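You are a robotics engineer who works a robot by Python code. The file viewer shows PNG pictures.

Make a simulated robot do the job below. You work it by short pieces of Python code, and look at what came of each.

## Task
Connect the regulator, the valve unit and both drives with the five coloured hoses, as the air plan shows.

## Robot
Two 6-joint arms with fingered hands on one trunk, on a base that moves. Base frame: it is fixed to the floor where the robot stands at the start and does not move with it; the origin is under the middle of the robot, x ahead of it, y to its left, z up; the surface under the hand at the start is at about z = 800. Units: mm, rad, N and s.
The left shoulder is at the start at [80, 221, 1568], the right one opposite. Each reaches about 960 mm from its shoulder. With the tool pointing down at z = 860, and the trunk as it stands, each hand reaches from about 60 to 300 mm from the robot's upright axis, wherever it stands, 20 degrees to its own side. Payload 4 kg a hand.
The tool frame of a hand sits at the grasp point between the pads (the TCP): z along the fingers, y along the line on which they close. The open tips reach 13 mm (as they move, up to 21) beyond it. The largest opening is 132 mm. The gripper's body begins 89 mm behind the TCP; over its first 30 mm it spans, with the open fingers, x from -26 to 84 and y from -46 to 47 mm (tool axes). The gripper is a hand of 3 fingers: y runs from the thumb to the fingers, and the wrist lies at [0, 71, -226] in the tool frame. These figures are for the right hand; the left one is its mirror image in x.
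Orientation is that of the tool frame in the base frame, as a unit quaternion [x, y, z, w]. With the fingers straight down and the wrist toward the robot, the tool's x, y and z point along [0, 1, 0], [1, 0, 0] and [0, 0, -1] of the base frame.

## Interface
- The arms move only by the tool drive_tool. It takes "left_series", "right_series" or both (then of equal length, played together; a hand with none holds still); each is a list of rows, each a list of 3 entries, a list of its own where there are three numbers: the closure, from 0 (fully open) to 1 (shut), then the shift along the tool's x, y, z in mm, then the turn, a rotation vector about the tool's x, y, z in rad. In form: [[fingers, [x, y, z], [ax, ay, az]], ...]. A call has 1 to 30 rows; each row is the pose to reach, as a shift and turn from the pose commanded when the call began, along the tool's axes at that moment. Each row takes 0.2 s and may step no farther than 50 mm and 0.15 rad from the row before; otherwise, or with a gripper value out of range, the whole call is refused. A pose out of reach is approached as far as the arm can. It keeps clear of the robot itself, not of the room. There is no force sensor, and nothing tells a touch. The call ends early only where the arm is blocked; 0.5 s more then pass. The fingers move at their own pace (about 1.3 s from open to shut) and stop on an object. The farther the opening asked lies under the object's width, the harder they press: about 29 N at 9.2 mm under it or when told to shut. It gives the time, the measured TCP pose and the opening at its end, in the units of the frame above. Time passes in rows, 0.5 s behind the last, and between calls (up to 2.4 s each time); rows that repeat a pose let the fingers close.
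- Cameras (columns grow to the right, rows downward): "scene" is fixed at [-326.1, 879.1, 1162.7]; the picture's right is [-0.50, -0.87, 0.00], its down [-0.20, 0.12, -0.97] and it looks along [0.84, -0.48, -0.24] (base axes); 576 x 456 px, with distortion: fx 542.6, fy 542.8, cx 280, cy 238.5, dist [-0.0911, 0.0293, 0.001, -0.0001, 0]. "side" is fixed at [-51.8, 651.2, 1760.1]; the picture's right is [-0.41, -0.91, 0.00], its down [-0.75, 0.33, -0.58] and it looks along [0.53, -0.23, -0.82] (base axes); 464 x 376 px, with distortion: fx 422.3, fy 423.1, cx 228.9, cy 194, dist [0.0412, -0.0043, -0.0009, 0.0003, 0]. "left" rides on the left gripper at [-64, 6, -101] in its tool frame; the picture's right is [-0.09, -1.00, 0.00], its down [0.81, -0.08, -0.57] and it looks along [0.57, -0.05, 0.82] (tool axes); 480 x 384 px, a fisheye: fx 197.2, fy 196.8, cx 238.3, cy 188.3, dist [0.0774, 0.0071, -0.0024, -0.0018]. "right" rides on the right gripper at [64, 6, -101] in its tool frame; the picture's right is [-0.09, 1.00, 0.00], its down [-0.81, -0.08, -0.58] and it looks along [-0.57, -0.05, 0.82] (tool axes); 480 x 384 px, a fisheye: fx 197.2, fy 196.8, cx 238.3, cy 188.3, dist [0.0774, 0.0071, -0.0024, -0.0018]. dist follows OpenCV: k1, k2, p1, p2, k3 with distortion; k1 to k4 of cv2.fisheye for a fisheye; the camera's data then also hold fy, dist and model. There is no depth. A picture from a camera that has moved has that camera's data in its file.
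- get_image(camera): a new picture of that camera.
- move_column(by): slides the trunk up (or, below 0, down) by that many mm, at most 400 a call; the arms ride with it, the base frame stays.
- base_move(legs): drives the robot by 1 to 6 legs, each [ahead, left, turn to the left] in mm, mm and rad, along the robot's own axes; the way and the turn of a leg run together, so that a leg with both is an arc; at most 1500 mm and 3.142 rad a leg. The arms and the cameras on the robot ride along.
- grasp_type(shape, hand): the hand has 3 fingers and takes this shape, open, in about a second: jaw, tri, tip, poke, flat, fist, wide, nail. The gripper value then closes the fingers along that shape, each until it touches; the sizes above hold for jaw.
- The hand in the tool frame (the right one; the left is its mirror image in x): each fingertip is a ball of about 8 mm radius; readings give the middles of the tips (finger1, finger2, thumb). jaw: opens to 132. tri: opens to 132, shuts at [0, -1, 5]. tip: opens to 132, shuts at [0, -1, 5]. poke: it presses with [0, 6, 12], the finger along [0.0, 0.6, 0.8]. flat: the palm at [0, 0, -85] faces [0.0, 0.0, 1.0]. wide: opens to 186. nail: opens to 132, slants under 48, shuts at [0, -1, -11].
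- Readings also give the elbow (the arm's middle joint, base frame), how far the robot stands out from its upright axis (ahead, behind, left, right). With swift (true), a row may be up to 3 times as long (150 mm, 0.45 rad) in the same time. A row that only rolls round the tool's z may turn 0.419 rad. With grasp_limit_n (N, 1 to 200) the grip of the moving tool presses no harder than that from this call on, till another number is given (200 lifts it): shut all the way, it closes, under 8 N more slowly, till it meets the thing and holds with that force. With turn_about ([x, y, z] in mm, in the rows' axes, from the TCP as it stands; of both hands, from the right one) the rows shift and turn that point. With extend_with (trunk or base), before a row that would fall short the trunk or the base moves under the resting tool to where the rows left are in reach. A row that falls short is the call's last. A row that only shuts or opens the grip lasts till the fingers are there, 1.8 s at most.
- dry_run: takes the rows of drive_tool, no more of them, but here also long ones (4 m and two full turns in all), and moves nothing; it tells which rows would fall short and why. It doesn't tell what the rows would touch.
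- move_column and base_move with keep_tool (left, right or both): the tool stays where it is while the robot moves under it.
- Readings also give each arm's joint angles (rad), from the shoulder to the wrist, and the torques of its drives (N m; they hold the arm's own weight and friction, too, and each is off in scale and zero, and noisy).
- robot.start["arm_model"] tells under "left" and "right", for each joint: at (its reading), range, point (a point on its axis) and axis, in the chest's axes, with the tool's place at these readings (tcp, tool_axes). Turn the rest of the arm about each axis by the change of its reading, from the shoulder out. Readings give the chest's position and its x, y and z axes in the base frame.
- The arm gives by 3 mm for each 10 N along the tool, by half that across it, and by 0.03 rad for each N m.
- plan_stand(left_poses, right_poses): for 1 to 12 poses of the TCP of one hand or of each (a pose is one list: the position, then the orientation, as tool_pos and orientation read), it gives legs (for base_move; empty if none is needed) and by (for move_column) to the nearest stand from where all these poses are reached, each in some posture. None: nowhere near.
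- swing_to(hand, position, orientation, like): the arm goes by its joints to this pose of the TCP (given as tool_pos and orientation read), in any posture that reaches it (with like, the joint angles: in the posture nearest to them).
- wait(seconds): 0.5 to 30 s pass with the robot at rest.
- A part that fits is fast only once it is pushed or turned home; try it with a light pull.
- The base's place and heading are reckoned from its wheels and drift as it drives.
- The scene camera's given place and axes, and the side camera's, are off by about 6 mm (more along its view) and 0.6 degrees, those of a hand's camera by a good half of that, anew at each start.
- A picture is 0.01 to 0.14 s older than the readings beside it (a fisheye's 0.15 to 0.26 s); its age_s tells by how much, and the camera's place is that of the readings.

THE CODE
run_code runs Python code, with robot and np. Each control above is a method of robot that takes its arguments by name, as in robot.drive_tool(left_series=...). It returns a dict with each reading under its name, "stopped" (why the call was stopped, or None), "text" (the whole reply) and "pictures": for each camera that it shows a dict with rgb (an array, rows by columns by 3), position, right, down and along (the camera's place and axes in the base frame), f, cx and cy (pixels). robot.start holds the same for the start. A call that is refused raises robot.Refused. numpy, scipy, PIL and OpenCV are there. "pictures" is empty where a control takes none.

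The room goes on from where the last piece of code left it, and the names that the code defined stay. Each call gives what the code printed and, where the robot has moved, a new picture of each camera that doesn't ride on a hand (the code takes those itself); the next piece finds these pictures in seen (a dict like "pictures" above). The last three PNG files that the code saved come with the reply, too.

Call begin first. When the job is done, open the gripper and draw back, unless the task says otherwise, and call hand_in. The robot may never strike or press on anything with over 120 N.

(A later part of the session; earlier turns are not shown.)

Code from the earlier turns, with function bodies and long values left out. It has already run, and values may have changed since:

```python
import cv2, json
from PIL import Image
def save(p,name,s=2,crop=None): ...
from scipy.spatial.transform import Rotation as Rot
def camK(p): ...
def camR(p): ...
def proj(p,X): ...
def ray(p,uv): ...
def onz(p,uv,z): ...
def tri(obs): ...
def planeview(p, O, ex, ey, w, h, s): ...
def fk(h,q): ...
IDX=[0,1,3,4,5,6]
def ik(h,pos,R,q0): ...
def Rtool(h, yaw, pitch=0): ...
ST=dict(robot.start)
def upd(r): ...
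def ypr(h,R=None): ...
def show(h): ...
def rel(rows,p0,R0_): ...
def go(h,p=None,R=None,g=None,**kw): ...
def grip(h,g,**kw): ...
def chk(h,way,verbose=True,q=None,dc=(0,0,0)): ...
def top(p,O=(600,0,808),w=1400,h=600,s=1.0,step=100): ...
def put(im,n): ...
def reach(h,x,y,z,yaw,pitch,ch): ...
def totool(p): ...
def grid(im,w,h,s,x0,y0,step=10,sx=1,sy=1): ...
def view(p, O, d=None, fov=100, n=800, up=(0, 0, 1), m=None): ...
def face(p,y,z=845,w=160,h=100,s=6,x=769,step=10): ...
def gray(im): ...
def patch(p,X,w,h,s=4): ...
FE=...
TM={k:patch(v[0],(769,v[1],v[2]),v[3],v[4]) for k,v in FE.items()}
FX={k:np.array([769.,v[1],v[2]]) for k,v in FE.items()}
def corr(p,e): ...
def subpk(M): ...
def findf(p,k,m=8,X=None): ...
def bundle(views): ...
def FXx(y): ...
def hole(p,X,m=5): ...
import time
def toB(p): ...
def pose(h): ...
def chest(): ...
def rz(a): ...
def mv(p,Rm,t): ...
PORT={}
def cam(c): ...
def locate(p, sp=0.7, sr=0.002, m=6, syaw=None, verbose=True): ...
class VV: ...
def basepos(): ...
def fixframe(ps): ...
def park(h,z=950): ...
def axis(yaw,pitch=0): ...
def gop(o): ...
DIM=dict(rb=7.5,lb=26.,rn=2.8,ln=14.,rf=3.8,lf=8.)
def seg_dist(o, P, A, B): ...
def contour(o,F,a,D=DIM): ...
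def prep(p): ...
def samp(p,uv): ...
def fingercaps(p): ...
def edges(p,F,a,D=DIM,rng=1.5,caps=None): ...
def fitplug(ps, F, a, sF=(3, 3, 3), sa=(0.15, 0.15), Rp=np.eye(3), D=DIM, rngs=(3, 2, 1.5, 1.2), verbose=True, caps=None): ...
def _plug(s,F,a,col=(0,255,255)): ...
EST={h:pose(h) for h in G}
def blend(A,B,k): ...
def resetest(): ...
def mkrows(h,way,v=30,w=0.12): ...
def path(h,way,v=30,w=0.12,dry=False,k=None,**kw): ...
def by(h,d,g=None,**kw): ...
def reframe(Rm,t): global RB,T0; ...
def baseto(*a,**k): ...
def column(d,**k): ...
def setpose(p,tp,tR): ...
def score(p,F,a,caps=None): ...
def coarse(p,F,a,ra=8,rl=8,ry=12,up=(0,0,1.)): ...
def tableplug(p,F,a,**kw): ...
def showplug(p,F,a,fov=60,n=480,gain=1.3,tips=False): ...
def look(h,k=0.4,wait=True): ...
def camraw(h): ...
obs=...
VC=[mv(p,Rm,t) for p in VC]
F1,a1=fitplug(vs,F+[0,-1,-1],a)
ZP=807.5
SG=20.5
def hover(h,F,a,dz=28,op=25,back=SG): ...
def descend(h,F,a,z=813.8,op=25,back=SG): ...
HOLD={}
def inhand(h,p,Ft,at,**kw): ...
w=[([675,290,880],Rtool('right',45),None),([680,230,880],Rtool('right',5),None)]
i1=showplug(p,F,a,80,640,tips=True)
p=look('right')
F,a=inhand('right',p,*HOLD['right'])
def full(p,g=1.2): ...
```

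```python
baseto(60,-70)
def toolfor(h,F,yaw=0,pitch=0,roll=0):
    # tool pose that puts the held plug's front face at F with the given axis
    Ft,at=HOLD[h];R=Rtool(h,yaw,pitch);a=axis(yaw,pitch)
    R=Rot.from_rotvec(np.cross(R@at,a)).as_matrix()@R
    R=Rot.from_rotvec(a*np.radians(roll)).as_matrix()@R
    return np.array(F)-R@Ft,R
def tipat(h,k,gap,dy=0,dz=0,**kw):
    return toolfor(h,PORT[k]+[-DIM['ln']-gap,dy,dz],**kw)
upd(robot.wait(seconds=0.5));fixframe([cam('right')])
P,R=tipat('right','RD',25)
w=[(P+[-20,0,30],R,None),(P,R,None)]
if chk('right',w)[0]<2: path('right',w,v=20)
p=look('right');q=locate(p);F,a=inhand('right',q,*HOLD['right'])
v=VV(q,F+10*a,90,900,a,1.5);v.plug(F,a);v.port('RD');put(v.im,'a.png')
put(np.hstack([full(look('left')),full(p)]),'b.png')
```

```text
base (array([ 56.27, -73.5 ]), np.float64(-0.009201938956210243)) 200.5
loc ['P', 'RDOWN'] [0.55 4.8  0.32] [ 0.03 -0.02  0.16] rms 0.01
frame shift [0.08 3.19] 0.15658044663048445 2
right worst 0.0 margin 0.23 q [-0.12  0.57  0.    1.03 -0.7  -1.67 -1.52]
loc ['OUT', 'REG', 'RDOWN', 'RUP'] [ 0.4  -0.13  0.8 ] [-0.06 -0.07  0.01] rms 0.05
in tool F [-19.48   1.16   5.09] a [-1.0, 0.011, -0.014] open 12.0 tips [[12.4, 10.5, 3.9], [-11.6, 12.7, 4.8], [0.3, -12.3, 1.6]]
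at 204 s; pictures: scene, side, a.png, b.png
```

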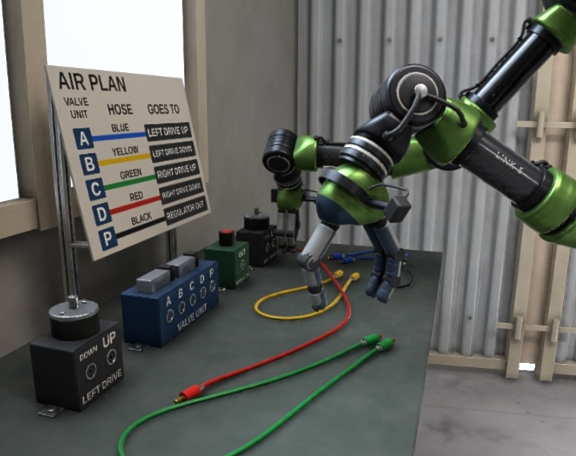

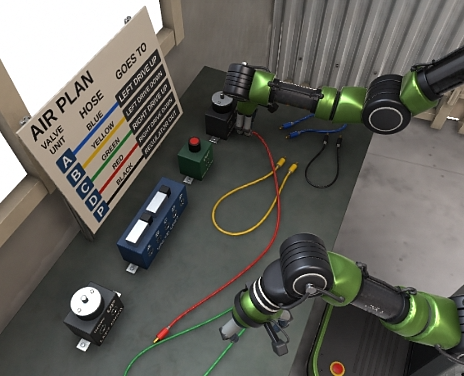

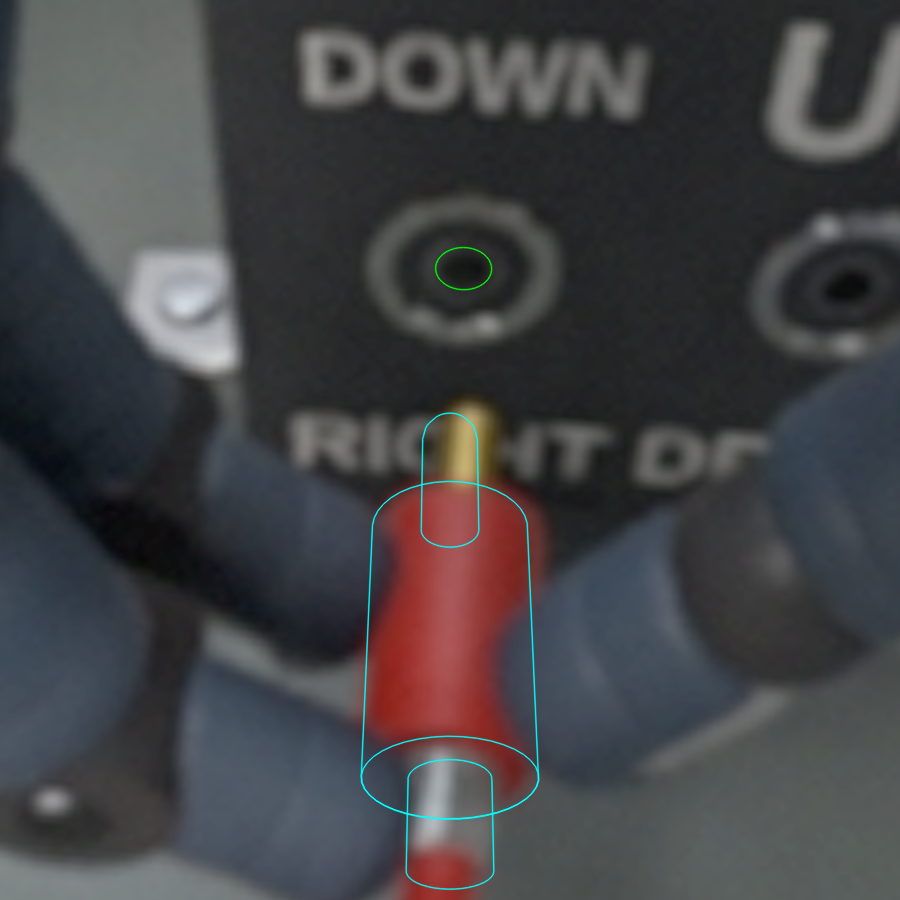

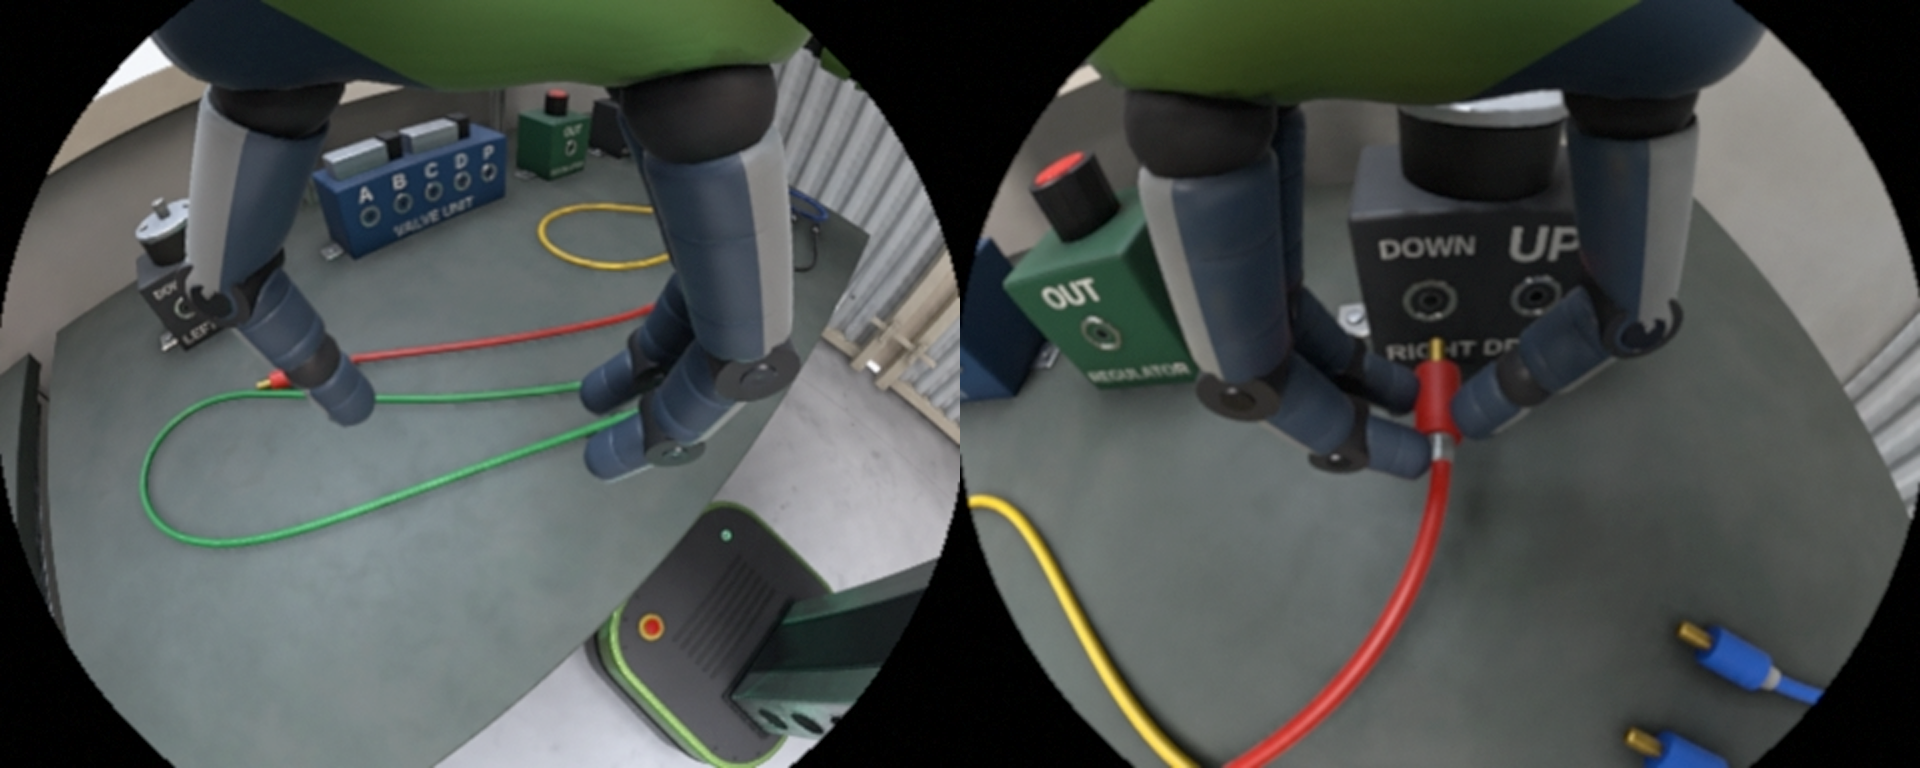

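```python
w=[([600,100,900],Rtool('left',-60,10),0.45),([670,-60,870],Rtool('left',-70,25),None),([680,-140,850],Rtool('left',-72,32),None)]
chk('left',w);path('left',w,dry=True)
if chk('left',w)[0]<2: path('left',w)
pl=locate(look('left'));q=locate(look('right'))
print(pl['position'])
v1=VV(q,F+0*a,60,720,a,1.5);v2=VV(pl,F+0*a,90,720,(0,0,1),1.5)
put(np.hstack([v1.im,v2.im]),'a.png');put(full(pl),'b.png')
```

```text
left worst 0.0 margin 0.31 q [-0.42  0.28  0.    1.4  -0.18 -0.82 -2.13]
every row is in reach
left fingertips at the last pose, as now bent (base frame): [[578.0, 310.0, 840.0], [595.0, 299.0, 853.0], [628.0, 376.0, 847.0]]
left worst 0.0 margin 0.31 q [-0.42  0.28  0.    1.4  -0.18 -0.82 -2.13]
no features
loc ['OUT', 'REG', 'RDOWN', 'RUP'] [ 0.33 -0.4   0.6 ] [-0.1  -0.07 -0.03] rms 0.08
[638.02 -40.32 900.3 ]
at 209 s; pictures: scene, side, a.png, b.png
```

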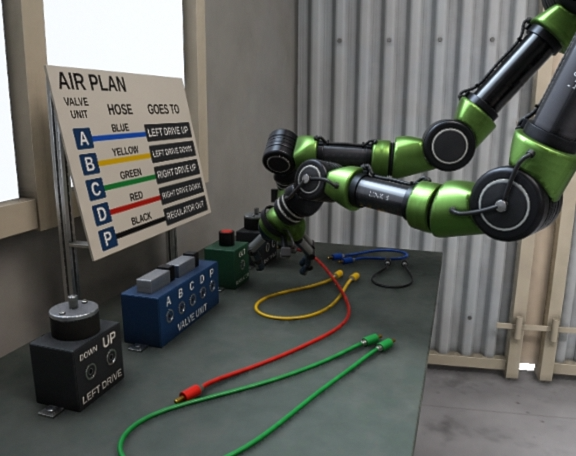

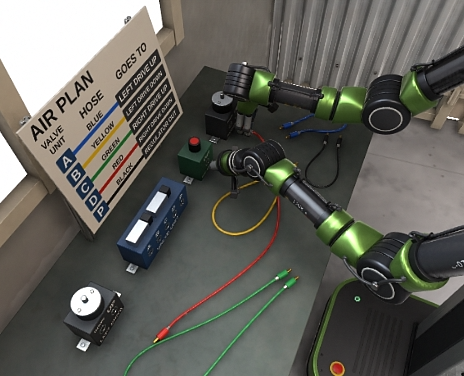

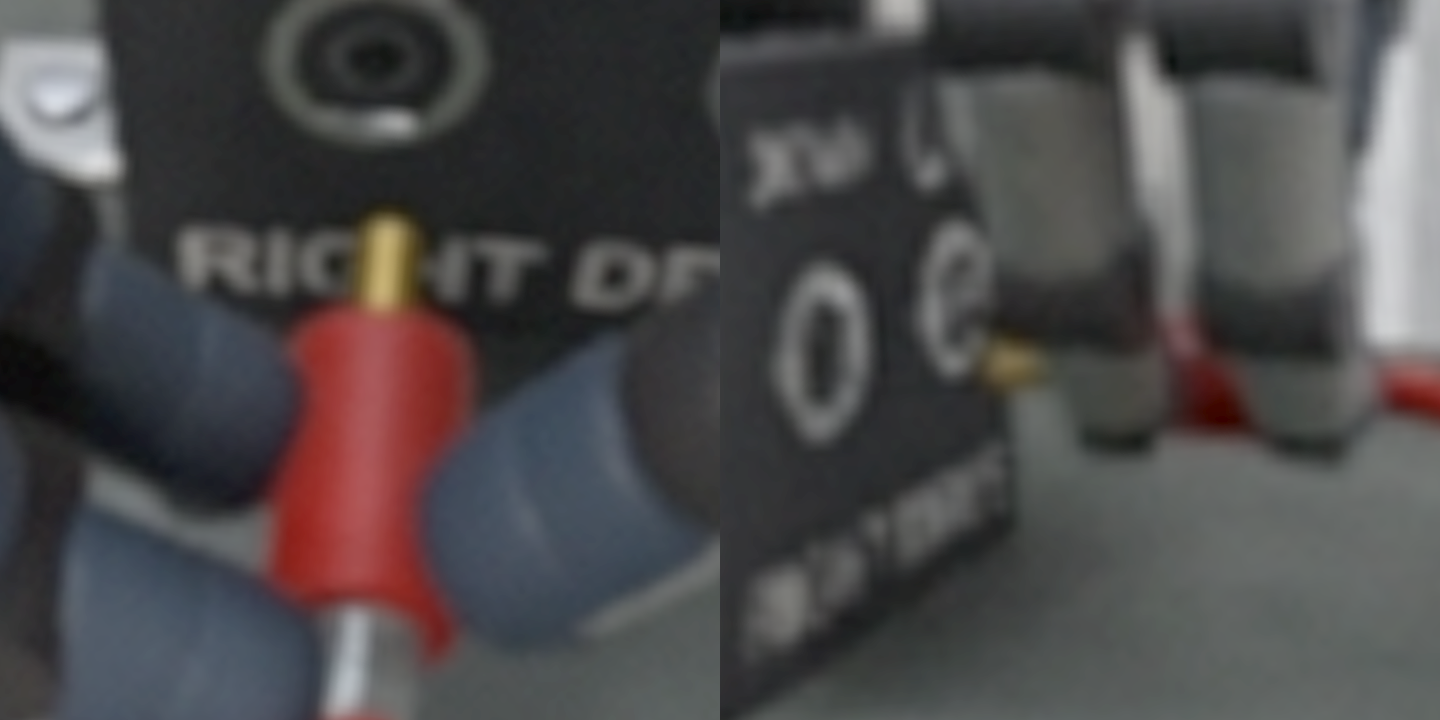

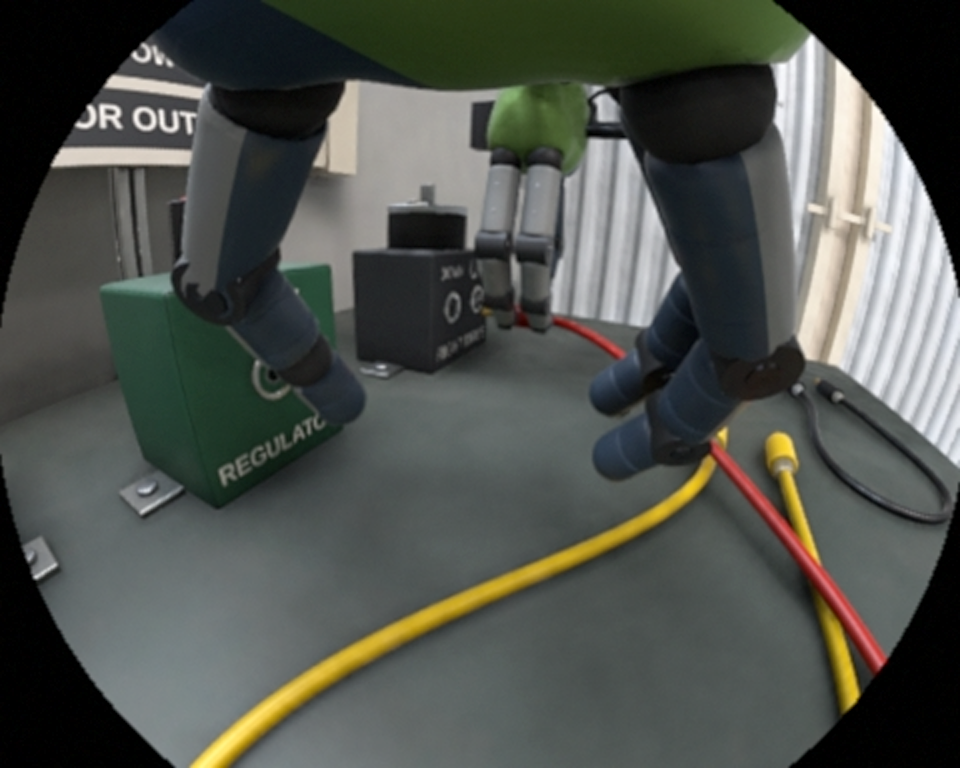

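```python
def trirays(rs):
    A=np.zeros((3,3));b=np.zeros(3)
    for o,d in rs: M=np.eye(3)-np.outer(d,d);A+=M;b+=M@o
    X=np.linalg.solve(A,b);return X,[round(float(np.linalg.norm(np.cross(X-o,d))),2) for o,d in rs]
print(v2.px(PORT['RD']+[-.7,0,0]),v2.px(PORT['RU']+[-.7,0,0]))
o,d=v2.ray(101,353);dt=PORT['RD']+[-.7,0,0]-o;dt/=np.linalg.norm(dt);Rc=Rot.from_rotvec(np.cross(d,dt))
o2,d2=v2.ray(282,365)
X,e=trirays([v1.ray(388,240),(o2,Rc.apply(d2))]);print(X,e,q['tR'].T@(X-q['tp']))
o3,d3=v2.ray(1390-720,389);print('hose behind',o3+Rc.apply(d3)*(-292-o3[1])/Rc.apply(d3)[1])
def rayz(v,q,u,w,zt):
    o,d=v.ray(u,w);o=q['tR'].T@(o-q['tp']);d=q['tR'].T@d;return o+d*(zt-o[2])/d[2]
print(rayz(v1,q,388,240,5),rayz(v1,q,368,712,5-3.5),rayz(v1,q,385,305,5-7.4),rayz(v1,q,368,600,5-7.4))
```

```text
[[ 89.56 349.09]] [[223.11 296.96]]
[ 742.88 -295.5   845.87] [0.71, 0.71] [-32.85  -0.89   5.95]
hose behind [ 691.19 -292.    846.63]
[-32.94  -0.75   5.  ] [13.99  0.87  1.5 ] [-19.3   -0.08  -2.4 ] [ 7.42  1.1  -2.4 ]
at 209 s; pictures: none, as the robot has not moved
```

```python
DIM['ln']=14.6
def unit(v): v=np.array(v,float);return v/np.linalg.norm(v)
HOLD['right']=(np.array([-19.5,-0.1,5.5]),unit([-1,-0.04,0]))
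def vis(h):
    upd(robot.wait(seconds=0.5));p=cam(h)
    e=blend(EST[h],(p['tp'],p['tR']),0.3);q=locate(setpose(p,*e),sp=1.0,sr=0.0012);return q
def held(h,q): return q['tp']+q['tR']@HOLD[h][0],q['tR']@HOLD[h][1]
def report(h,q,k):
    F,a=held(h,q);print('tip-port',F+a*DIM['ln']-PORT[k],'yaw %.1f pitch %.1f'%(np.degrees(np.arctan2(a[1],a[0])),np.degrees(np.arcsin(a[2]))),'open',ST[h+'_opening'],'tips',ST[h+'_fingertips'])
def pic(h,q,k,fov=60,n=720,over=True):
    F,a=held(h,q);v=VV(q,F+2*a,fov,n,(1,0,0),1.5)
    if over: v.plug(F,a);v.port(k)
    return v
def sidepic(h,k,fov=80,n=720,dx=-15):
    v=VV(look(h),PORT[k]+[dx,0,0],fov,n,(0,0,1),1.5);return v
def approach(h,k,gap,n=2,v=8,**kw):
    for i in range(n):
        P,R=tipat(h,k,gap,**kw);go(h,P,R,v=v,k=0)
        q=vis(h);report(h,q,k);EST[h]=(q['tp'],q['tR'])
        if np.linalg.norm((q['tp']-P)[1:])<0.35: break
    return q
EST['right']=(q['tp'],q['tR'])
q=approach('right','RD',3)
put(np.hstack([pic('right',q,'RD').im,sidepic('left','RD').im]),'a.png')
```

```text
loc ['OUT', 'RDOWN'] [ 0.3 -0.7 -0.3] [ 0.01  0.   -0.02] rms 0.02
tip-port [-2.95 -0.8  -0.48] yaw -0.0 pitch -0.1 open 12.0 tips [[12.4, 10.5, 3.9], [-11.6, 12.7, 4.8], [0.3, -12.3, 1.6]]
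loc ['OUT', 'RDOWN'] [ 0.58 -0.33 -0.19] [ 0.01 -0.   -0.02] rms 0.02
tip-port [-2.42  0.05 -0.74] yaw -0.0 pitch -0.1 open 12.0 tips [[12.4, 10.5, 3.9], [-11.6, 12.7, 4.8], [0.3, -12.3, 1.6]]
at 213 s; pictures: scene, side, a.png
```

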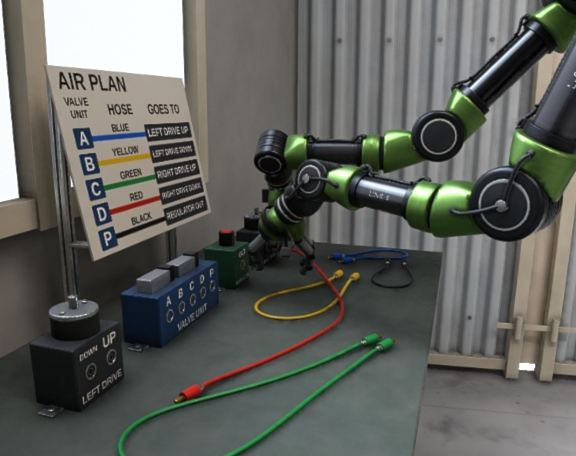

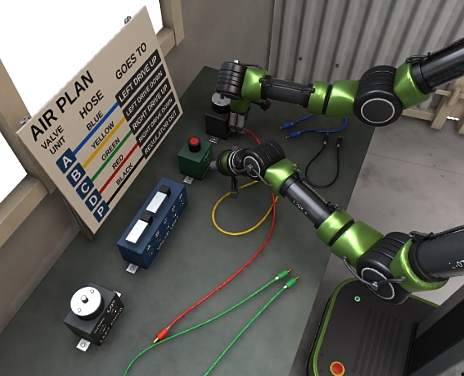

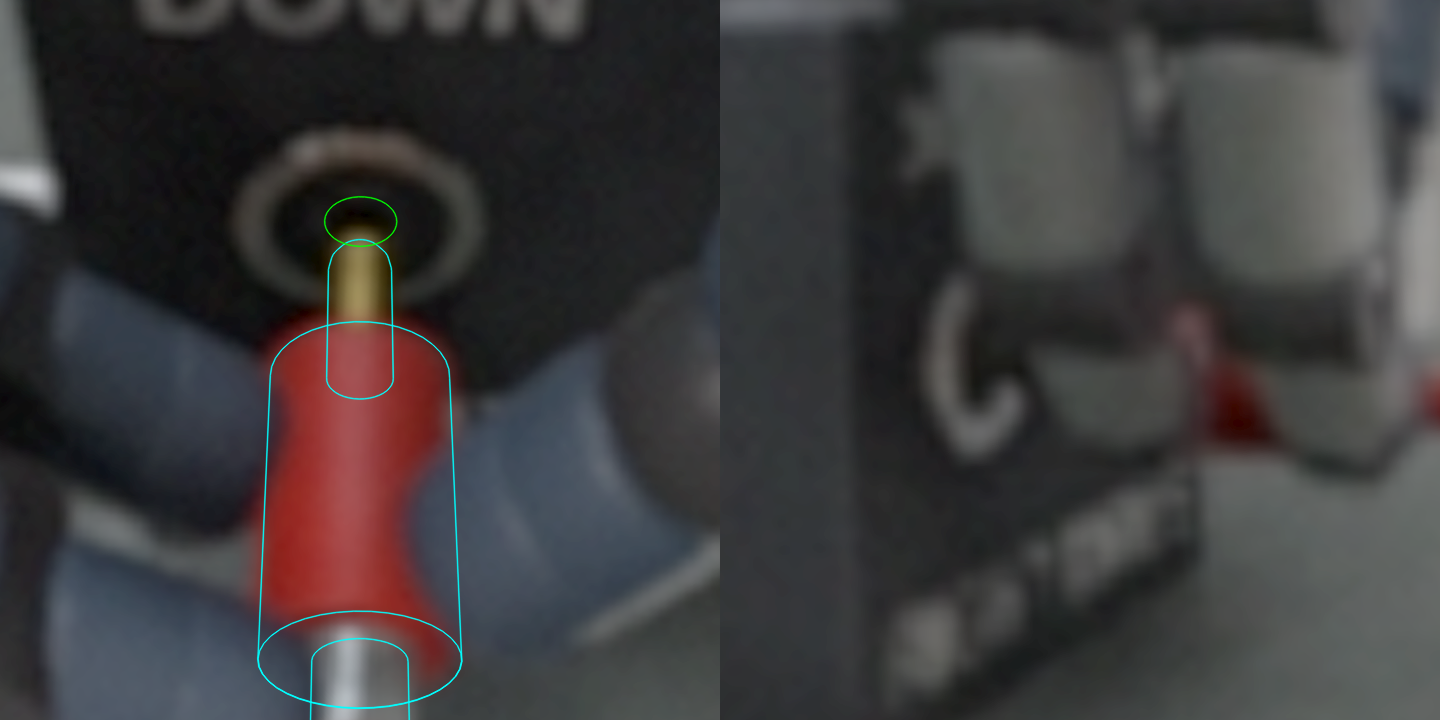

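```python
def push(h,k,dx,dy=0,dz=0,v=3):
    P=EST[h][0]+[dx,dy,dz];go(h,P,None,v=v,k=0);q=vis(h);report(h,q,k)
    print('behind command',P-q['tp'],'reading',P-pose(h)[0],'torq',ST[h+'_joint torques']);return q
print(ST['right_joint torques'])
q=push('right','RD',8,0,0.3)
put(np.hstack([pic('right',q,'RD').im,sidepic('left','RD').im]),'a.png')
```

```text
[-0.36, 19.67, 1.26, 7.89, -0.5, 0.07, -0.2]
loc ['OUT'] [-0.21  0.42  0.27] [ 0.01 -0.    0.01] rms 0.01
tip-port [ 4.91  0.85 -0.11] yaw 0.0 pitch -0.2 open 12.2 tips [[11.5, 11.6, 4.1], [-11.6, 12.7, 4.8], [0.3, -12.3, 1.6]]
behind command [ 0.66 -0.78 -0.39] reading [ 1.83 -1.75 -1.06] torq [-0.44, 22.07, 1.11, 8.31, -0.68, 1.0, 0.25]
at 215 s; pictures: scene, side, a.png
```

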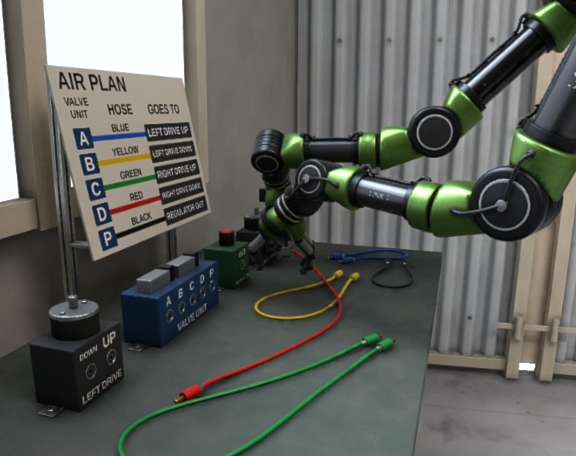

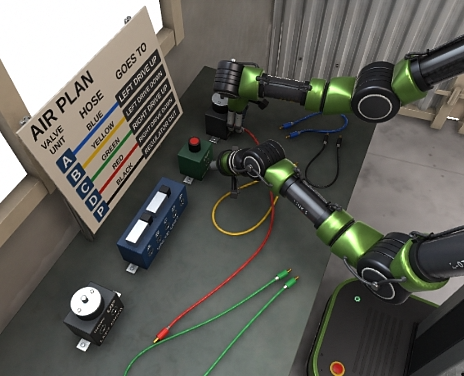

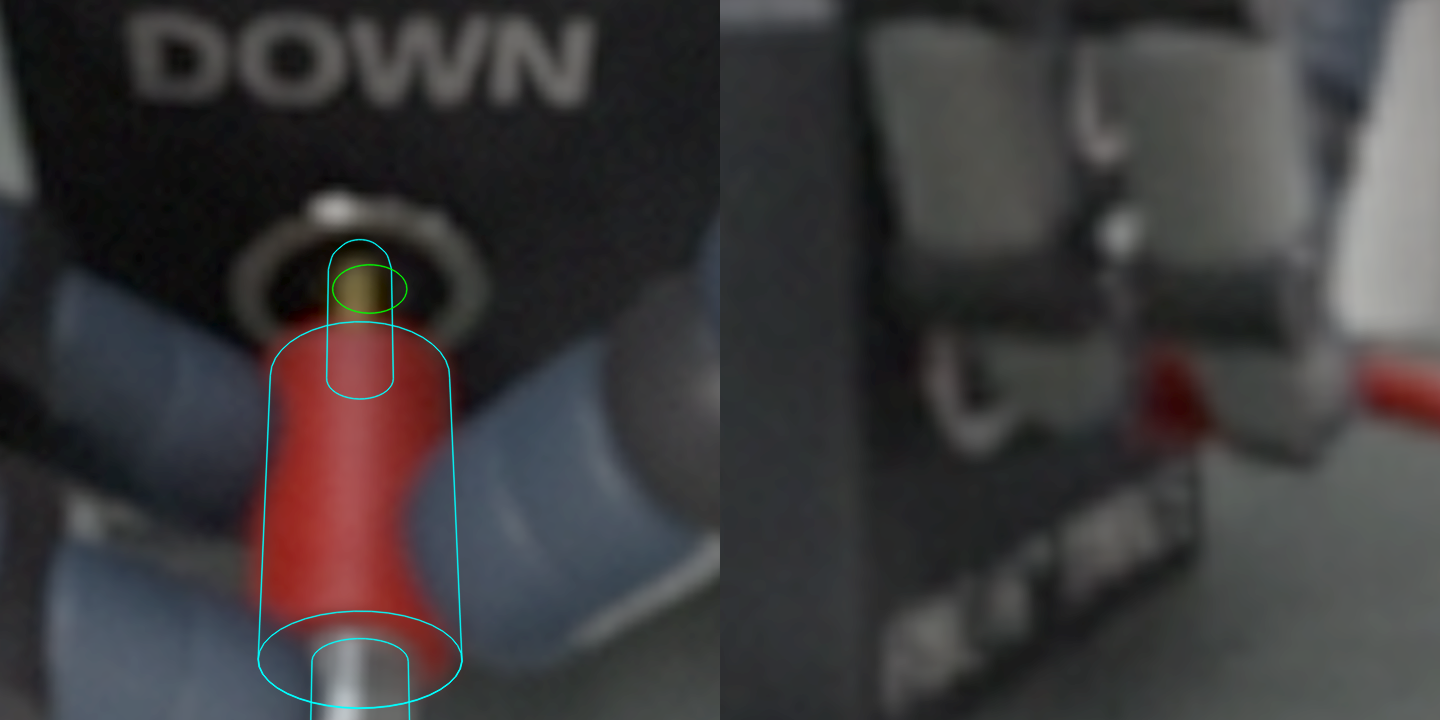

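```python
def findf(p,k,m=8,X=None,dbg=False):
    X=FX[k] if X is None else X;w,h=FE[k][3:]
    d=X-p['position'];dist=np.linalg.norm(d)
    if d[0]/dist<0.4 or dist>330: return None
    I=patch(p,X,w+2*m,h+2*m);T=cv2.GaussianBlur(TM[k],(0,0),max(0.5,(dist-170)/60))
    if dist<150: I=cv2.GaussianBlur(I,(0,0),1.5)
    mx,u,v=subpk(cv2.matchTemplate(I,T,cv2.TM_CCOEFF_NORMED))
    if dbg: print(k,mx)
    if mx<0.83: return None
    return X+np.array([0,-(u/4-m),-(v/4-m)]),mx
for k in('RDOWN','RUP','OUT'): findf(q,k,6,dbg=True)
ims=[]
for dx in(5,5):
    q=push('right','RD',dx)
    ims.append(np.hstack([pic('right',q,'RD',n=600).im,sidepic('left','RD',n=600).im]))
put(np.vstack(ims),'a.png')
```

```text
RDOWN 0.8419709205627441
RUP 0.5576298236846924
OUT 0.930363655090332
loc ['OUT'] [-1.07  0.45 -0.09] [0.   0.01 0.02] rms 0.01
tip-port [ 8.48  0.73 -0.56] yaw 0.0 pitch -0.2 open 12.2 tips [[11.5, 11.6, 4.1], [-11.6, 12.7, 4.8], [0.3, -12.3, 1.6]]
behind command [ 2.09 -0.66  0.05] reading [ 2.84 -0.07  0.34] torq [-0.71, 22.68, 0.78, 9.1, -0.62, 1.47, 0.44]
no features
tip-port [13.9   0.23 -0.62] yaw -0.0 pitch -0.3 open 12.2 tips [[11.5, 11.6, 4.1], [-11.6, 12.7, 4.8], [0.3, -12.3, 1.6]]
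behind command [ 1.67 -0.18  0.07] reading [ 5.68 -0.69  0.44] torq [-0.48, 26.2, 0.97, 10.72, -0.64, 2.85, 1.07]
at 218 s; pictures: scene, side, a.png
```

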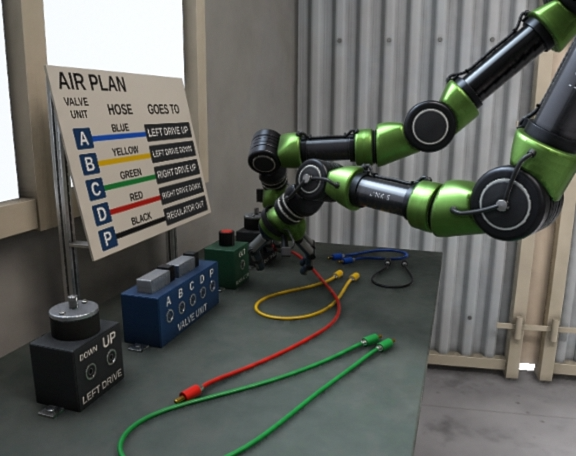

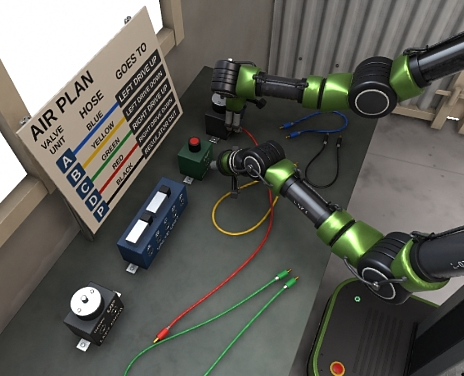

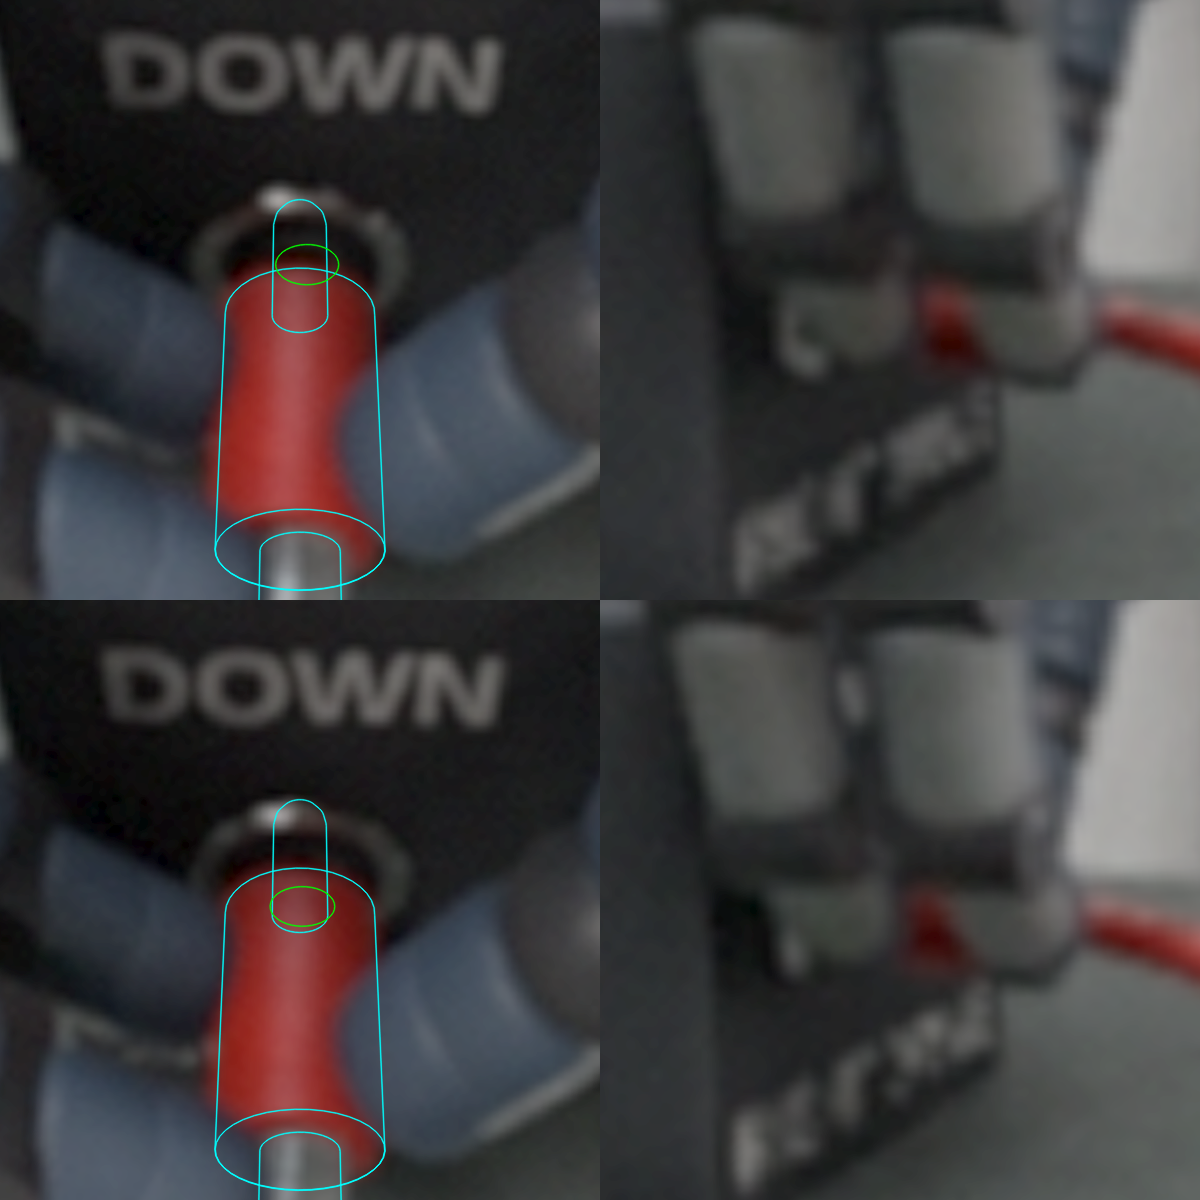

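```python
for k in FE:
    c=[(np.linalg.norm(FX[k]-VC[j]['position'])/unit(FX[k]-VC[j]['position'])[0],j) for j,kk,_ in obs if kk==k];c.sort()
    ps_=[patch(VC[j],FX[k],*FE[k][3:]) for _,j in c[:2]]
    TM[k]=np.mean([(x-x.mean())/x.std() for x in ps_],0).astype(np.float32)
def force(h,t0):
    q=np.array(ST[h+'_joint angles']);p0=fk(h,q)[0];J=[]
    for i in IDX:
        q2=q.copy();q2[i]+=1e-4;J.append((fk(h,q2)[0]-p0)/1e-4/1000)
    dt=(np.array(ST[h+'_joint torques'])-t0)[IDX];w=np.array([1,1,1.5,4,4,4.])
    return chest()[1]@np.linalg.lstsq(np.array(J)*w[:,None],dt*w,rcond=None)[0]
TQ=np.array([-0.36, 19.67, 1.26, 7.89, -0.5, 0.07, -0.2])
def vis(h):
    upd(robot.wait(seconds=0.5));p=cam(h);e=(p['tp'],p['tR'])
    if np.linalg.norm(EST[h][0]-e[0])<2.5: e=blend(EST[h],e,0.4)
    return locate(setpose(p,*e),sp=1.0,sr=0.0012)
def push(h,k,dx,dy=0,dz=0,v=3):
    P=EST[h][0]+[dx,dy,dz];go(h,P,None,v=v,k=0);q=vis(h);report(h,q,k)
    print('behind command',P-q['tp'],'reading',P-pose(h)[0],'force',force(h,TQ));return q
q=vis('right');report('right',q,'RD');print(force('right',TQ))
ims=[np.hstack([pic('right',q,'RD',n=600).im,sidepic('left','RD',n=600).im])]
q=push('right','RD',3)
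ims.append(np.hstack([pic('right',q,'RD',n=600).im,sidepic('left','RD',n=600).im]))
put(np.vstack(ims),'a.png')
```

```text
loc ['OUT', 'RDOWN'] [ 0.03 -0.45  0.37] [ 0.01 -0.01 -0.01] rms 0.01
tip-port [10.03  0.26 -0.65] yaw 0.0 pitch -0.7 open 12.2 tips [[11.5, 11.6, 4.1], [-11.6, 12.7, 4.8], [0.3, -12.3, 1.6]]
[13.67  0.17 -2.16]
loc ['OUT', 'RDOWN'] [ 0.62 -0.14  0.23] [-0.   -0.01 -0.  ] rms 0.01
tip-port [13.73  0.12 -0.56] yaw 0.1 pitch -0.6 open 12.2 tips [[11.5, 11.6, 4.1], [-11.6, 12.7, 4.8], [0.3, -12.3, 1.6]]
behind command [ 4.79 -0.02 -0.2 ] reading [ 5.99  0.36 -0.36] force [12.05  0.47 -3.03]
at 221 s; pictures: scene, side, a.png
```

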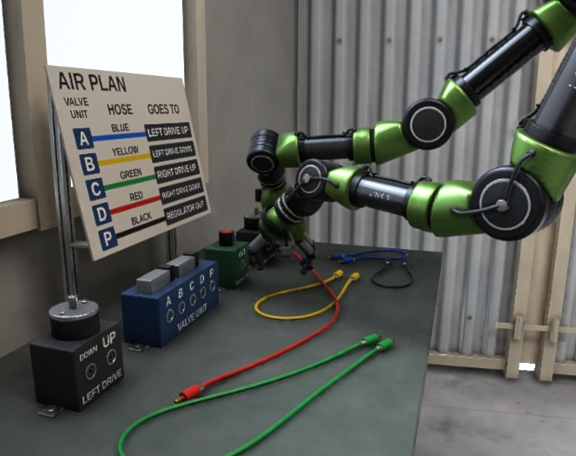

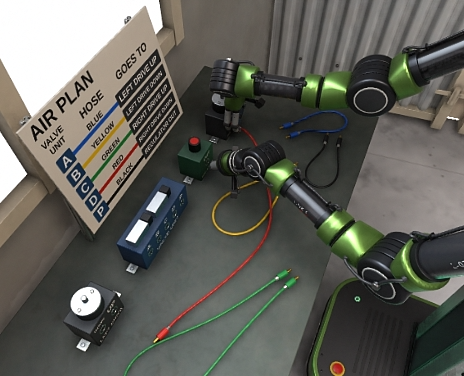

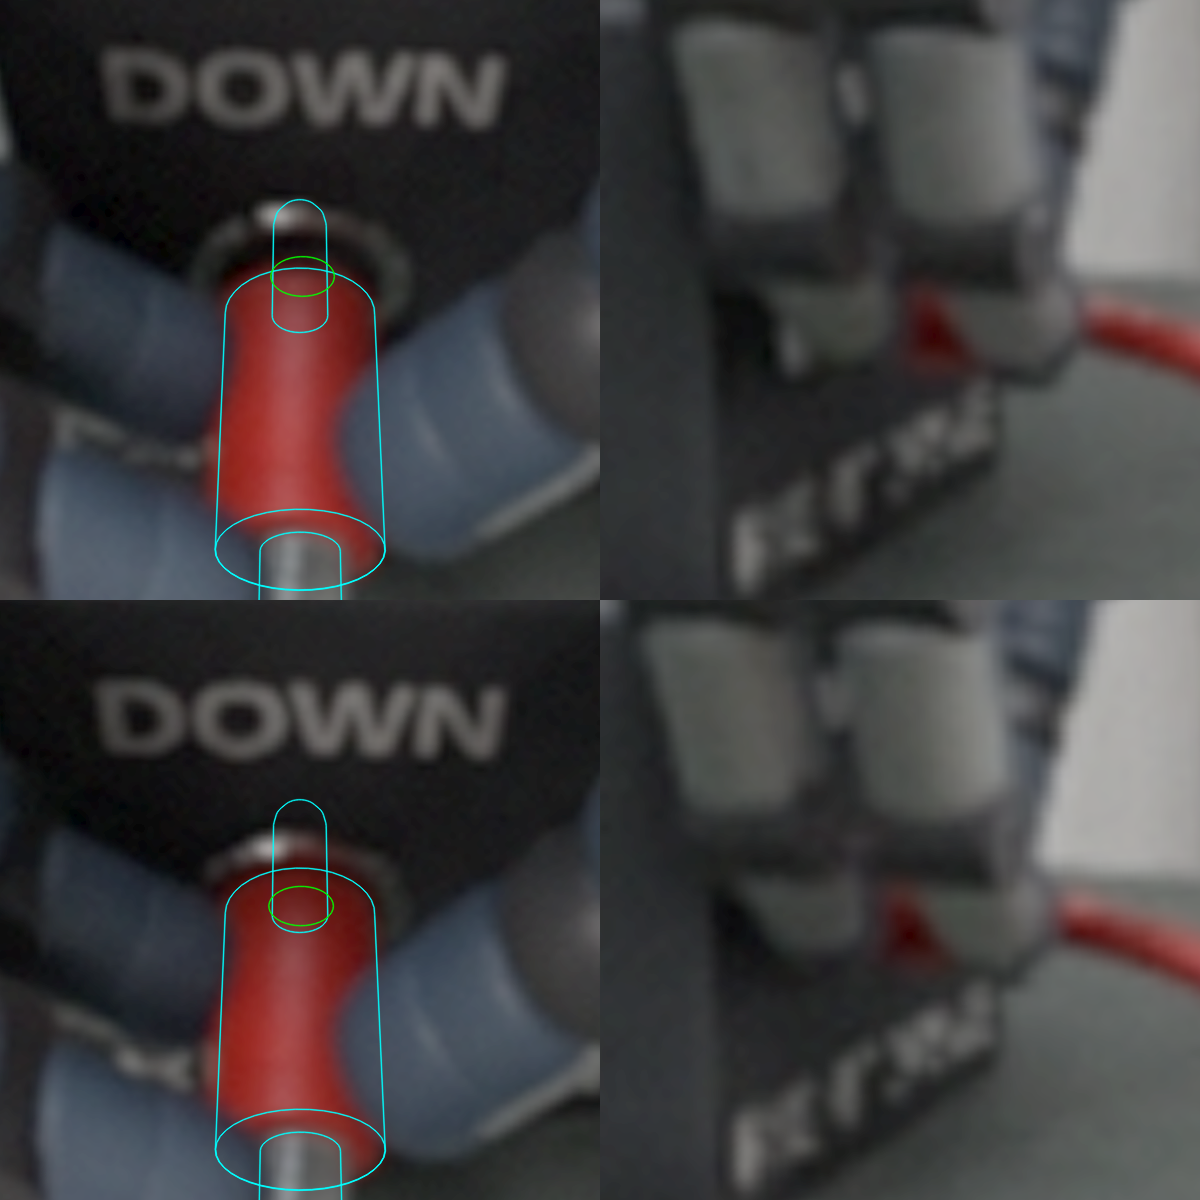

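```python
q=push('right','RD',3);i1=pic('right',q,'RD',n=600).im
q=push('right','RD',-7.5)
q=push('right','RD',-3);i2=pic('right',q,'RD',n=600).im
put(np.hstack([i1,i2]),'a.png')
```

```text
loc ['OUT', 'RDOWN'] [-0.41 -0.37  0.73] [-0.01 -0.01  0.03] rms 0.03
tip-port [14.37  0.05 -0.25] yaw -0.0 pitch -0.9 open 12.3 tips [[11.5, 11.6, 4.1], [-11.6, 12.7, 4.8], [0.3, -12.3, 1.6]]
behind command [ 7.13 -0.03 -0.67] reading [ 6.75 -0.05  0.34] force [17.48  0.98 -2.7 ]
loc ['OUT', 'RDOWN'] [ 0.03 -0.25  0.73] [-0.   -0.01  0.02] rms 0.02
tip-port [14.02  0.12  0.3 ] yaw 0.0 pitch -0.2 open 12.2 tips [[12.1, 10.0, 4.0], [-11.6, 12.7, 4.8], [0.3, -12.3, 1.6]]
behind command [ 0.05 -0.05 -0.79] reading [-0.03 -0.15 -0.06] force [ 1.99  0.7  -0.05]
loc ['OUT', 'RDOWN'] [ 1.46 -0.12  0.74] [-0.   -0.02  0.  ] rms 0.01
tip-port [13.36  0.05  0.88] yaw -0.0 pitch -0.0 open 12.2 tips [[12.1, 10.0, 4.0], [-11.6, 12.7, 4.8], [-0.1, -11.2, 2.1]]
behind command [-2.28 -0.01 -1.3 ] reading [-0.85  0.05 -1.76] force [-5.57  0.2   1.68]
at 225 s; pictures: scene, side, a.png
```

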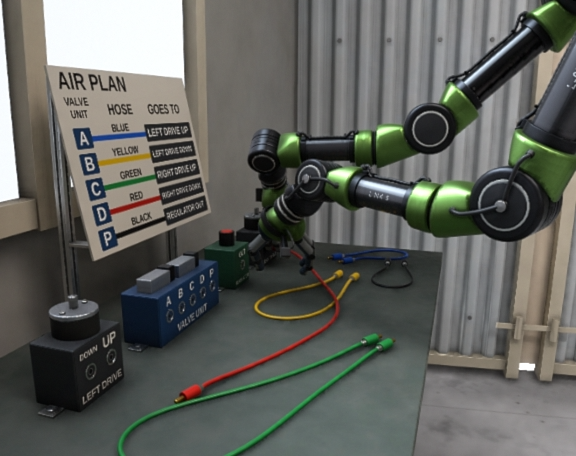

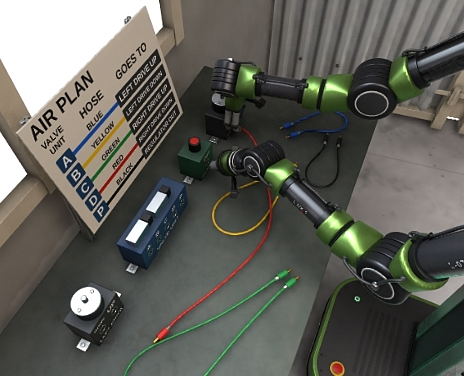

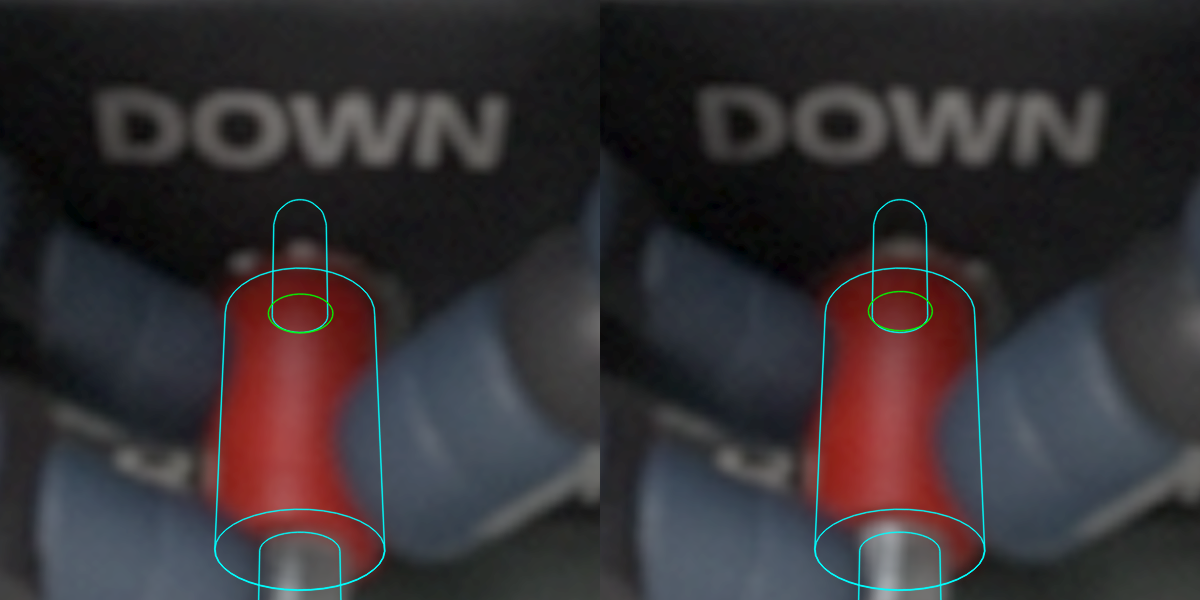

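```python
q=push('right','RD',8)
go('right',EST['right'][0]+[-5,0,0],v=3,k=0)
def release(h,op=23):
    grip(h,gop(op));upd(robot.wait(seconds=0.5));print('open',ST[h+'_opening'],ST[h+'_fingertips'])
    P=EST[h][0];path(h,[(P+[-4,0,6],None,None),(P+[-8,0,22],None,None),(P+[-35,0,45],None,None)],v=8)
release('right')
q=vis('right');F,a=PORT['RD'].copy(),np.array([1.,0,0])
v=VV(q,F-10*a,70,700,(1,0,0),1.5);v.plug(F,a)
go('left',[700,-150,850],Rtool('left',-85,32))
v2=sidepic('left','RD',70,700);im=v2.im.copy();v2.plug(F,a)
put(np.hstack([v.im,im,v2.im]),'a.png')
```

```text
loc ['OUT', 'RDOWN'] [ 0.94 -0.19  0.19] [-0.02 -0.01  0.01] rms 0.02
tip-port [14.32 -0.01 -0.03] yaw 0.0 pitch -0.6 open 12.2 tips [[12.1, 10.5, 4.2], [-11.6, 12.7, 4.8], [-0.1, -11.2, 2.1]]
behind command [ 4.7   0.09 -0.72] reading [ 5.53 -0.12 -0.46] force [10.46  0.04 -2.6 ]
open 23.1 [[11.6, 18.9, 4.3], [-11.8, 20.3, 4.9], [-0.5, -21.0, 4.3]]
loc ['OUT', 'RDOWN', 'RUP'] [ 0.2  -0.35  1.  ] [-0.02 -0.02  0.02] rms 0.05
at 234 s; pictures: scene, side
```

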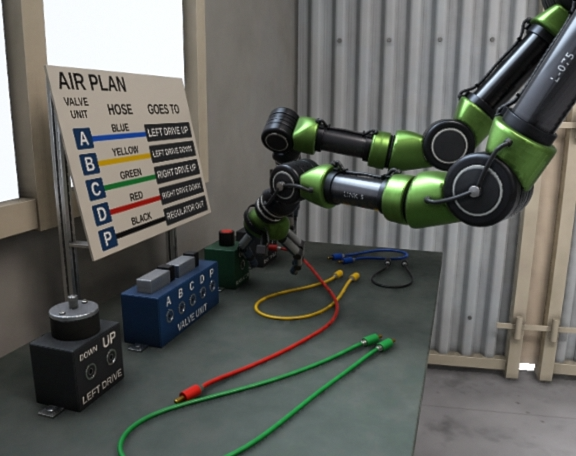

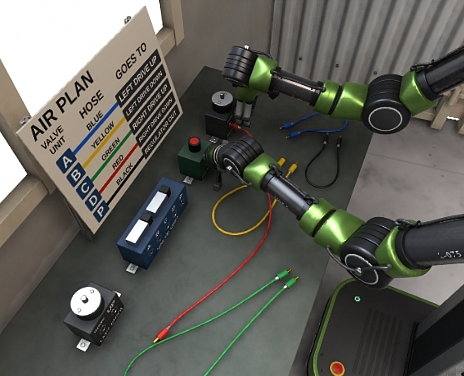

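```python
show('left');print(EST['left'][0],ST['left_fingertips'],ST['left_joint torques'])
import os;print(os.listdir('.'),time.time()-os.path.getmtime('a.png'))
put(full(cam('left')),'c.png')
put(np.hstack([v.im,im,v2.im]),'d.png')
```

```text
left t 233.6 pos [ 700.76 -149.73  849.3 ] ypr [-84.55  31.77  -0.25] open 71.8 q [-0.38  0.37  0.    1.25  0.1  -0.76 -2.5 ]
[ 700.33 -149.93  849.72] [[-12.2, 44.3, 4.7], [11.9, 44.2, 5.4], [-0.4, -45.2, 3.2]] [-2.11, 16.83, 0.6, 9.24, -0.03, 0.49, -0.29]
['now.json', '.link', 'r.png', '.new', 'a.png', '.mark', 's.png', '.shown', 'l.png', 'printed.txt', 'pics', 'b.png'] 14.979820966720581
at 234 s; pictures: c.png
```

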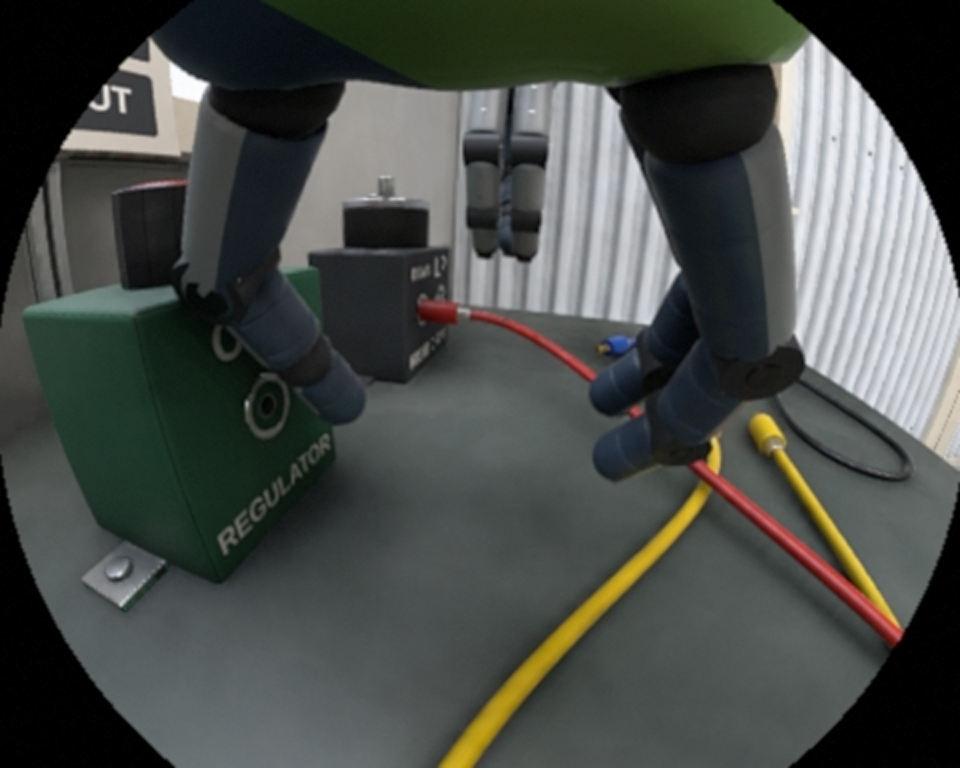

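```python
def put(im,n):
    if max(im.shape[:2])>1920: s=1920/max(im.shape[:2]);im=cv2.resize(im,None,fx=s,fy=s,interpolation=cv2.INTER_AREA)
    Image.fromarray(im).save(n)
put(np.hstack([v.im,im,v2.im]),'a.png')
path('left',[([660,-120,880],Rtool('left',-72,30),None),([560,60,930],Rtool('left',-45,5),None)])
path('right',[([620,-290,930],Rtool('right',25),0.4)])
pl=look('left');pr=look('right')
put(np.vstack([top(pl),top(pr)]),'b.png')
```

```text
at 239 s; pictures: scene, side, a.png, b.png
```

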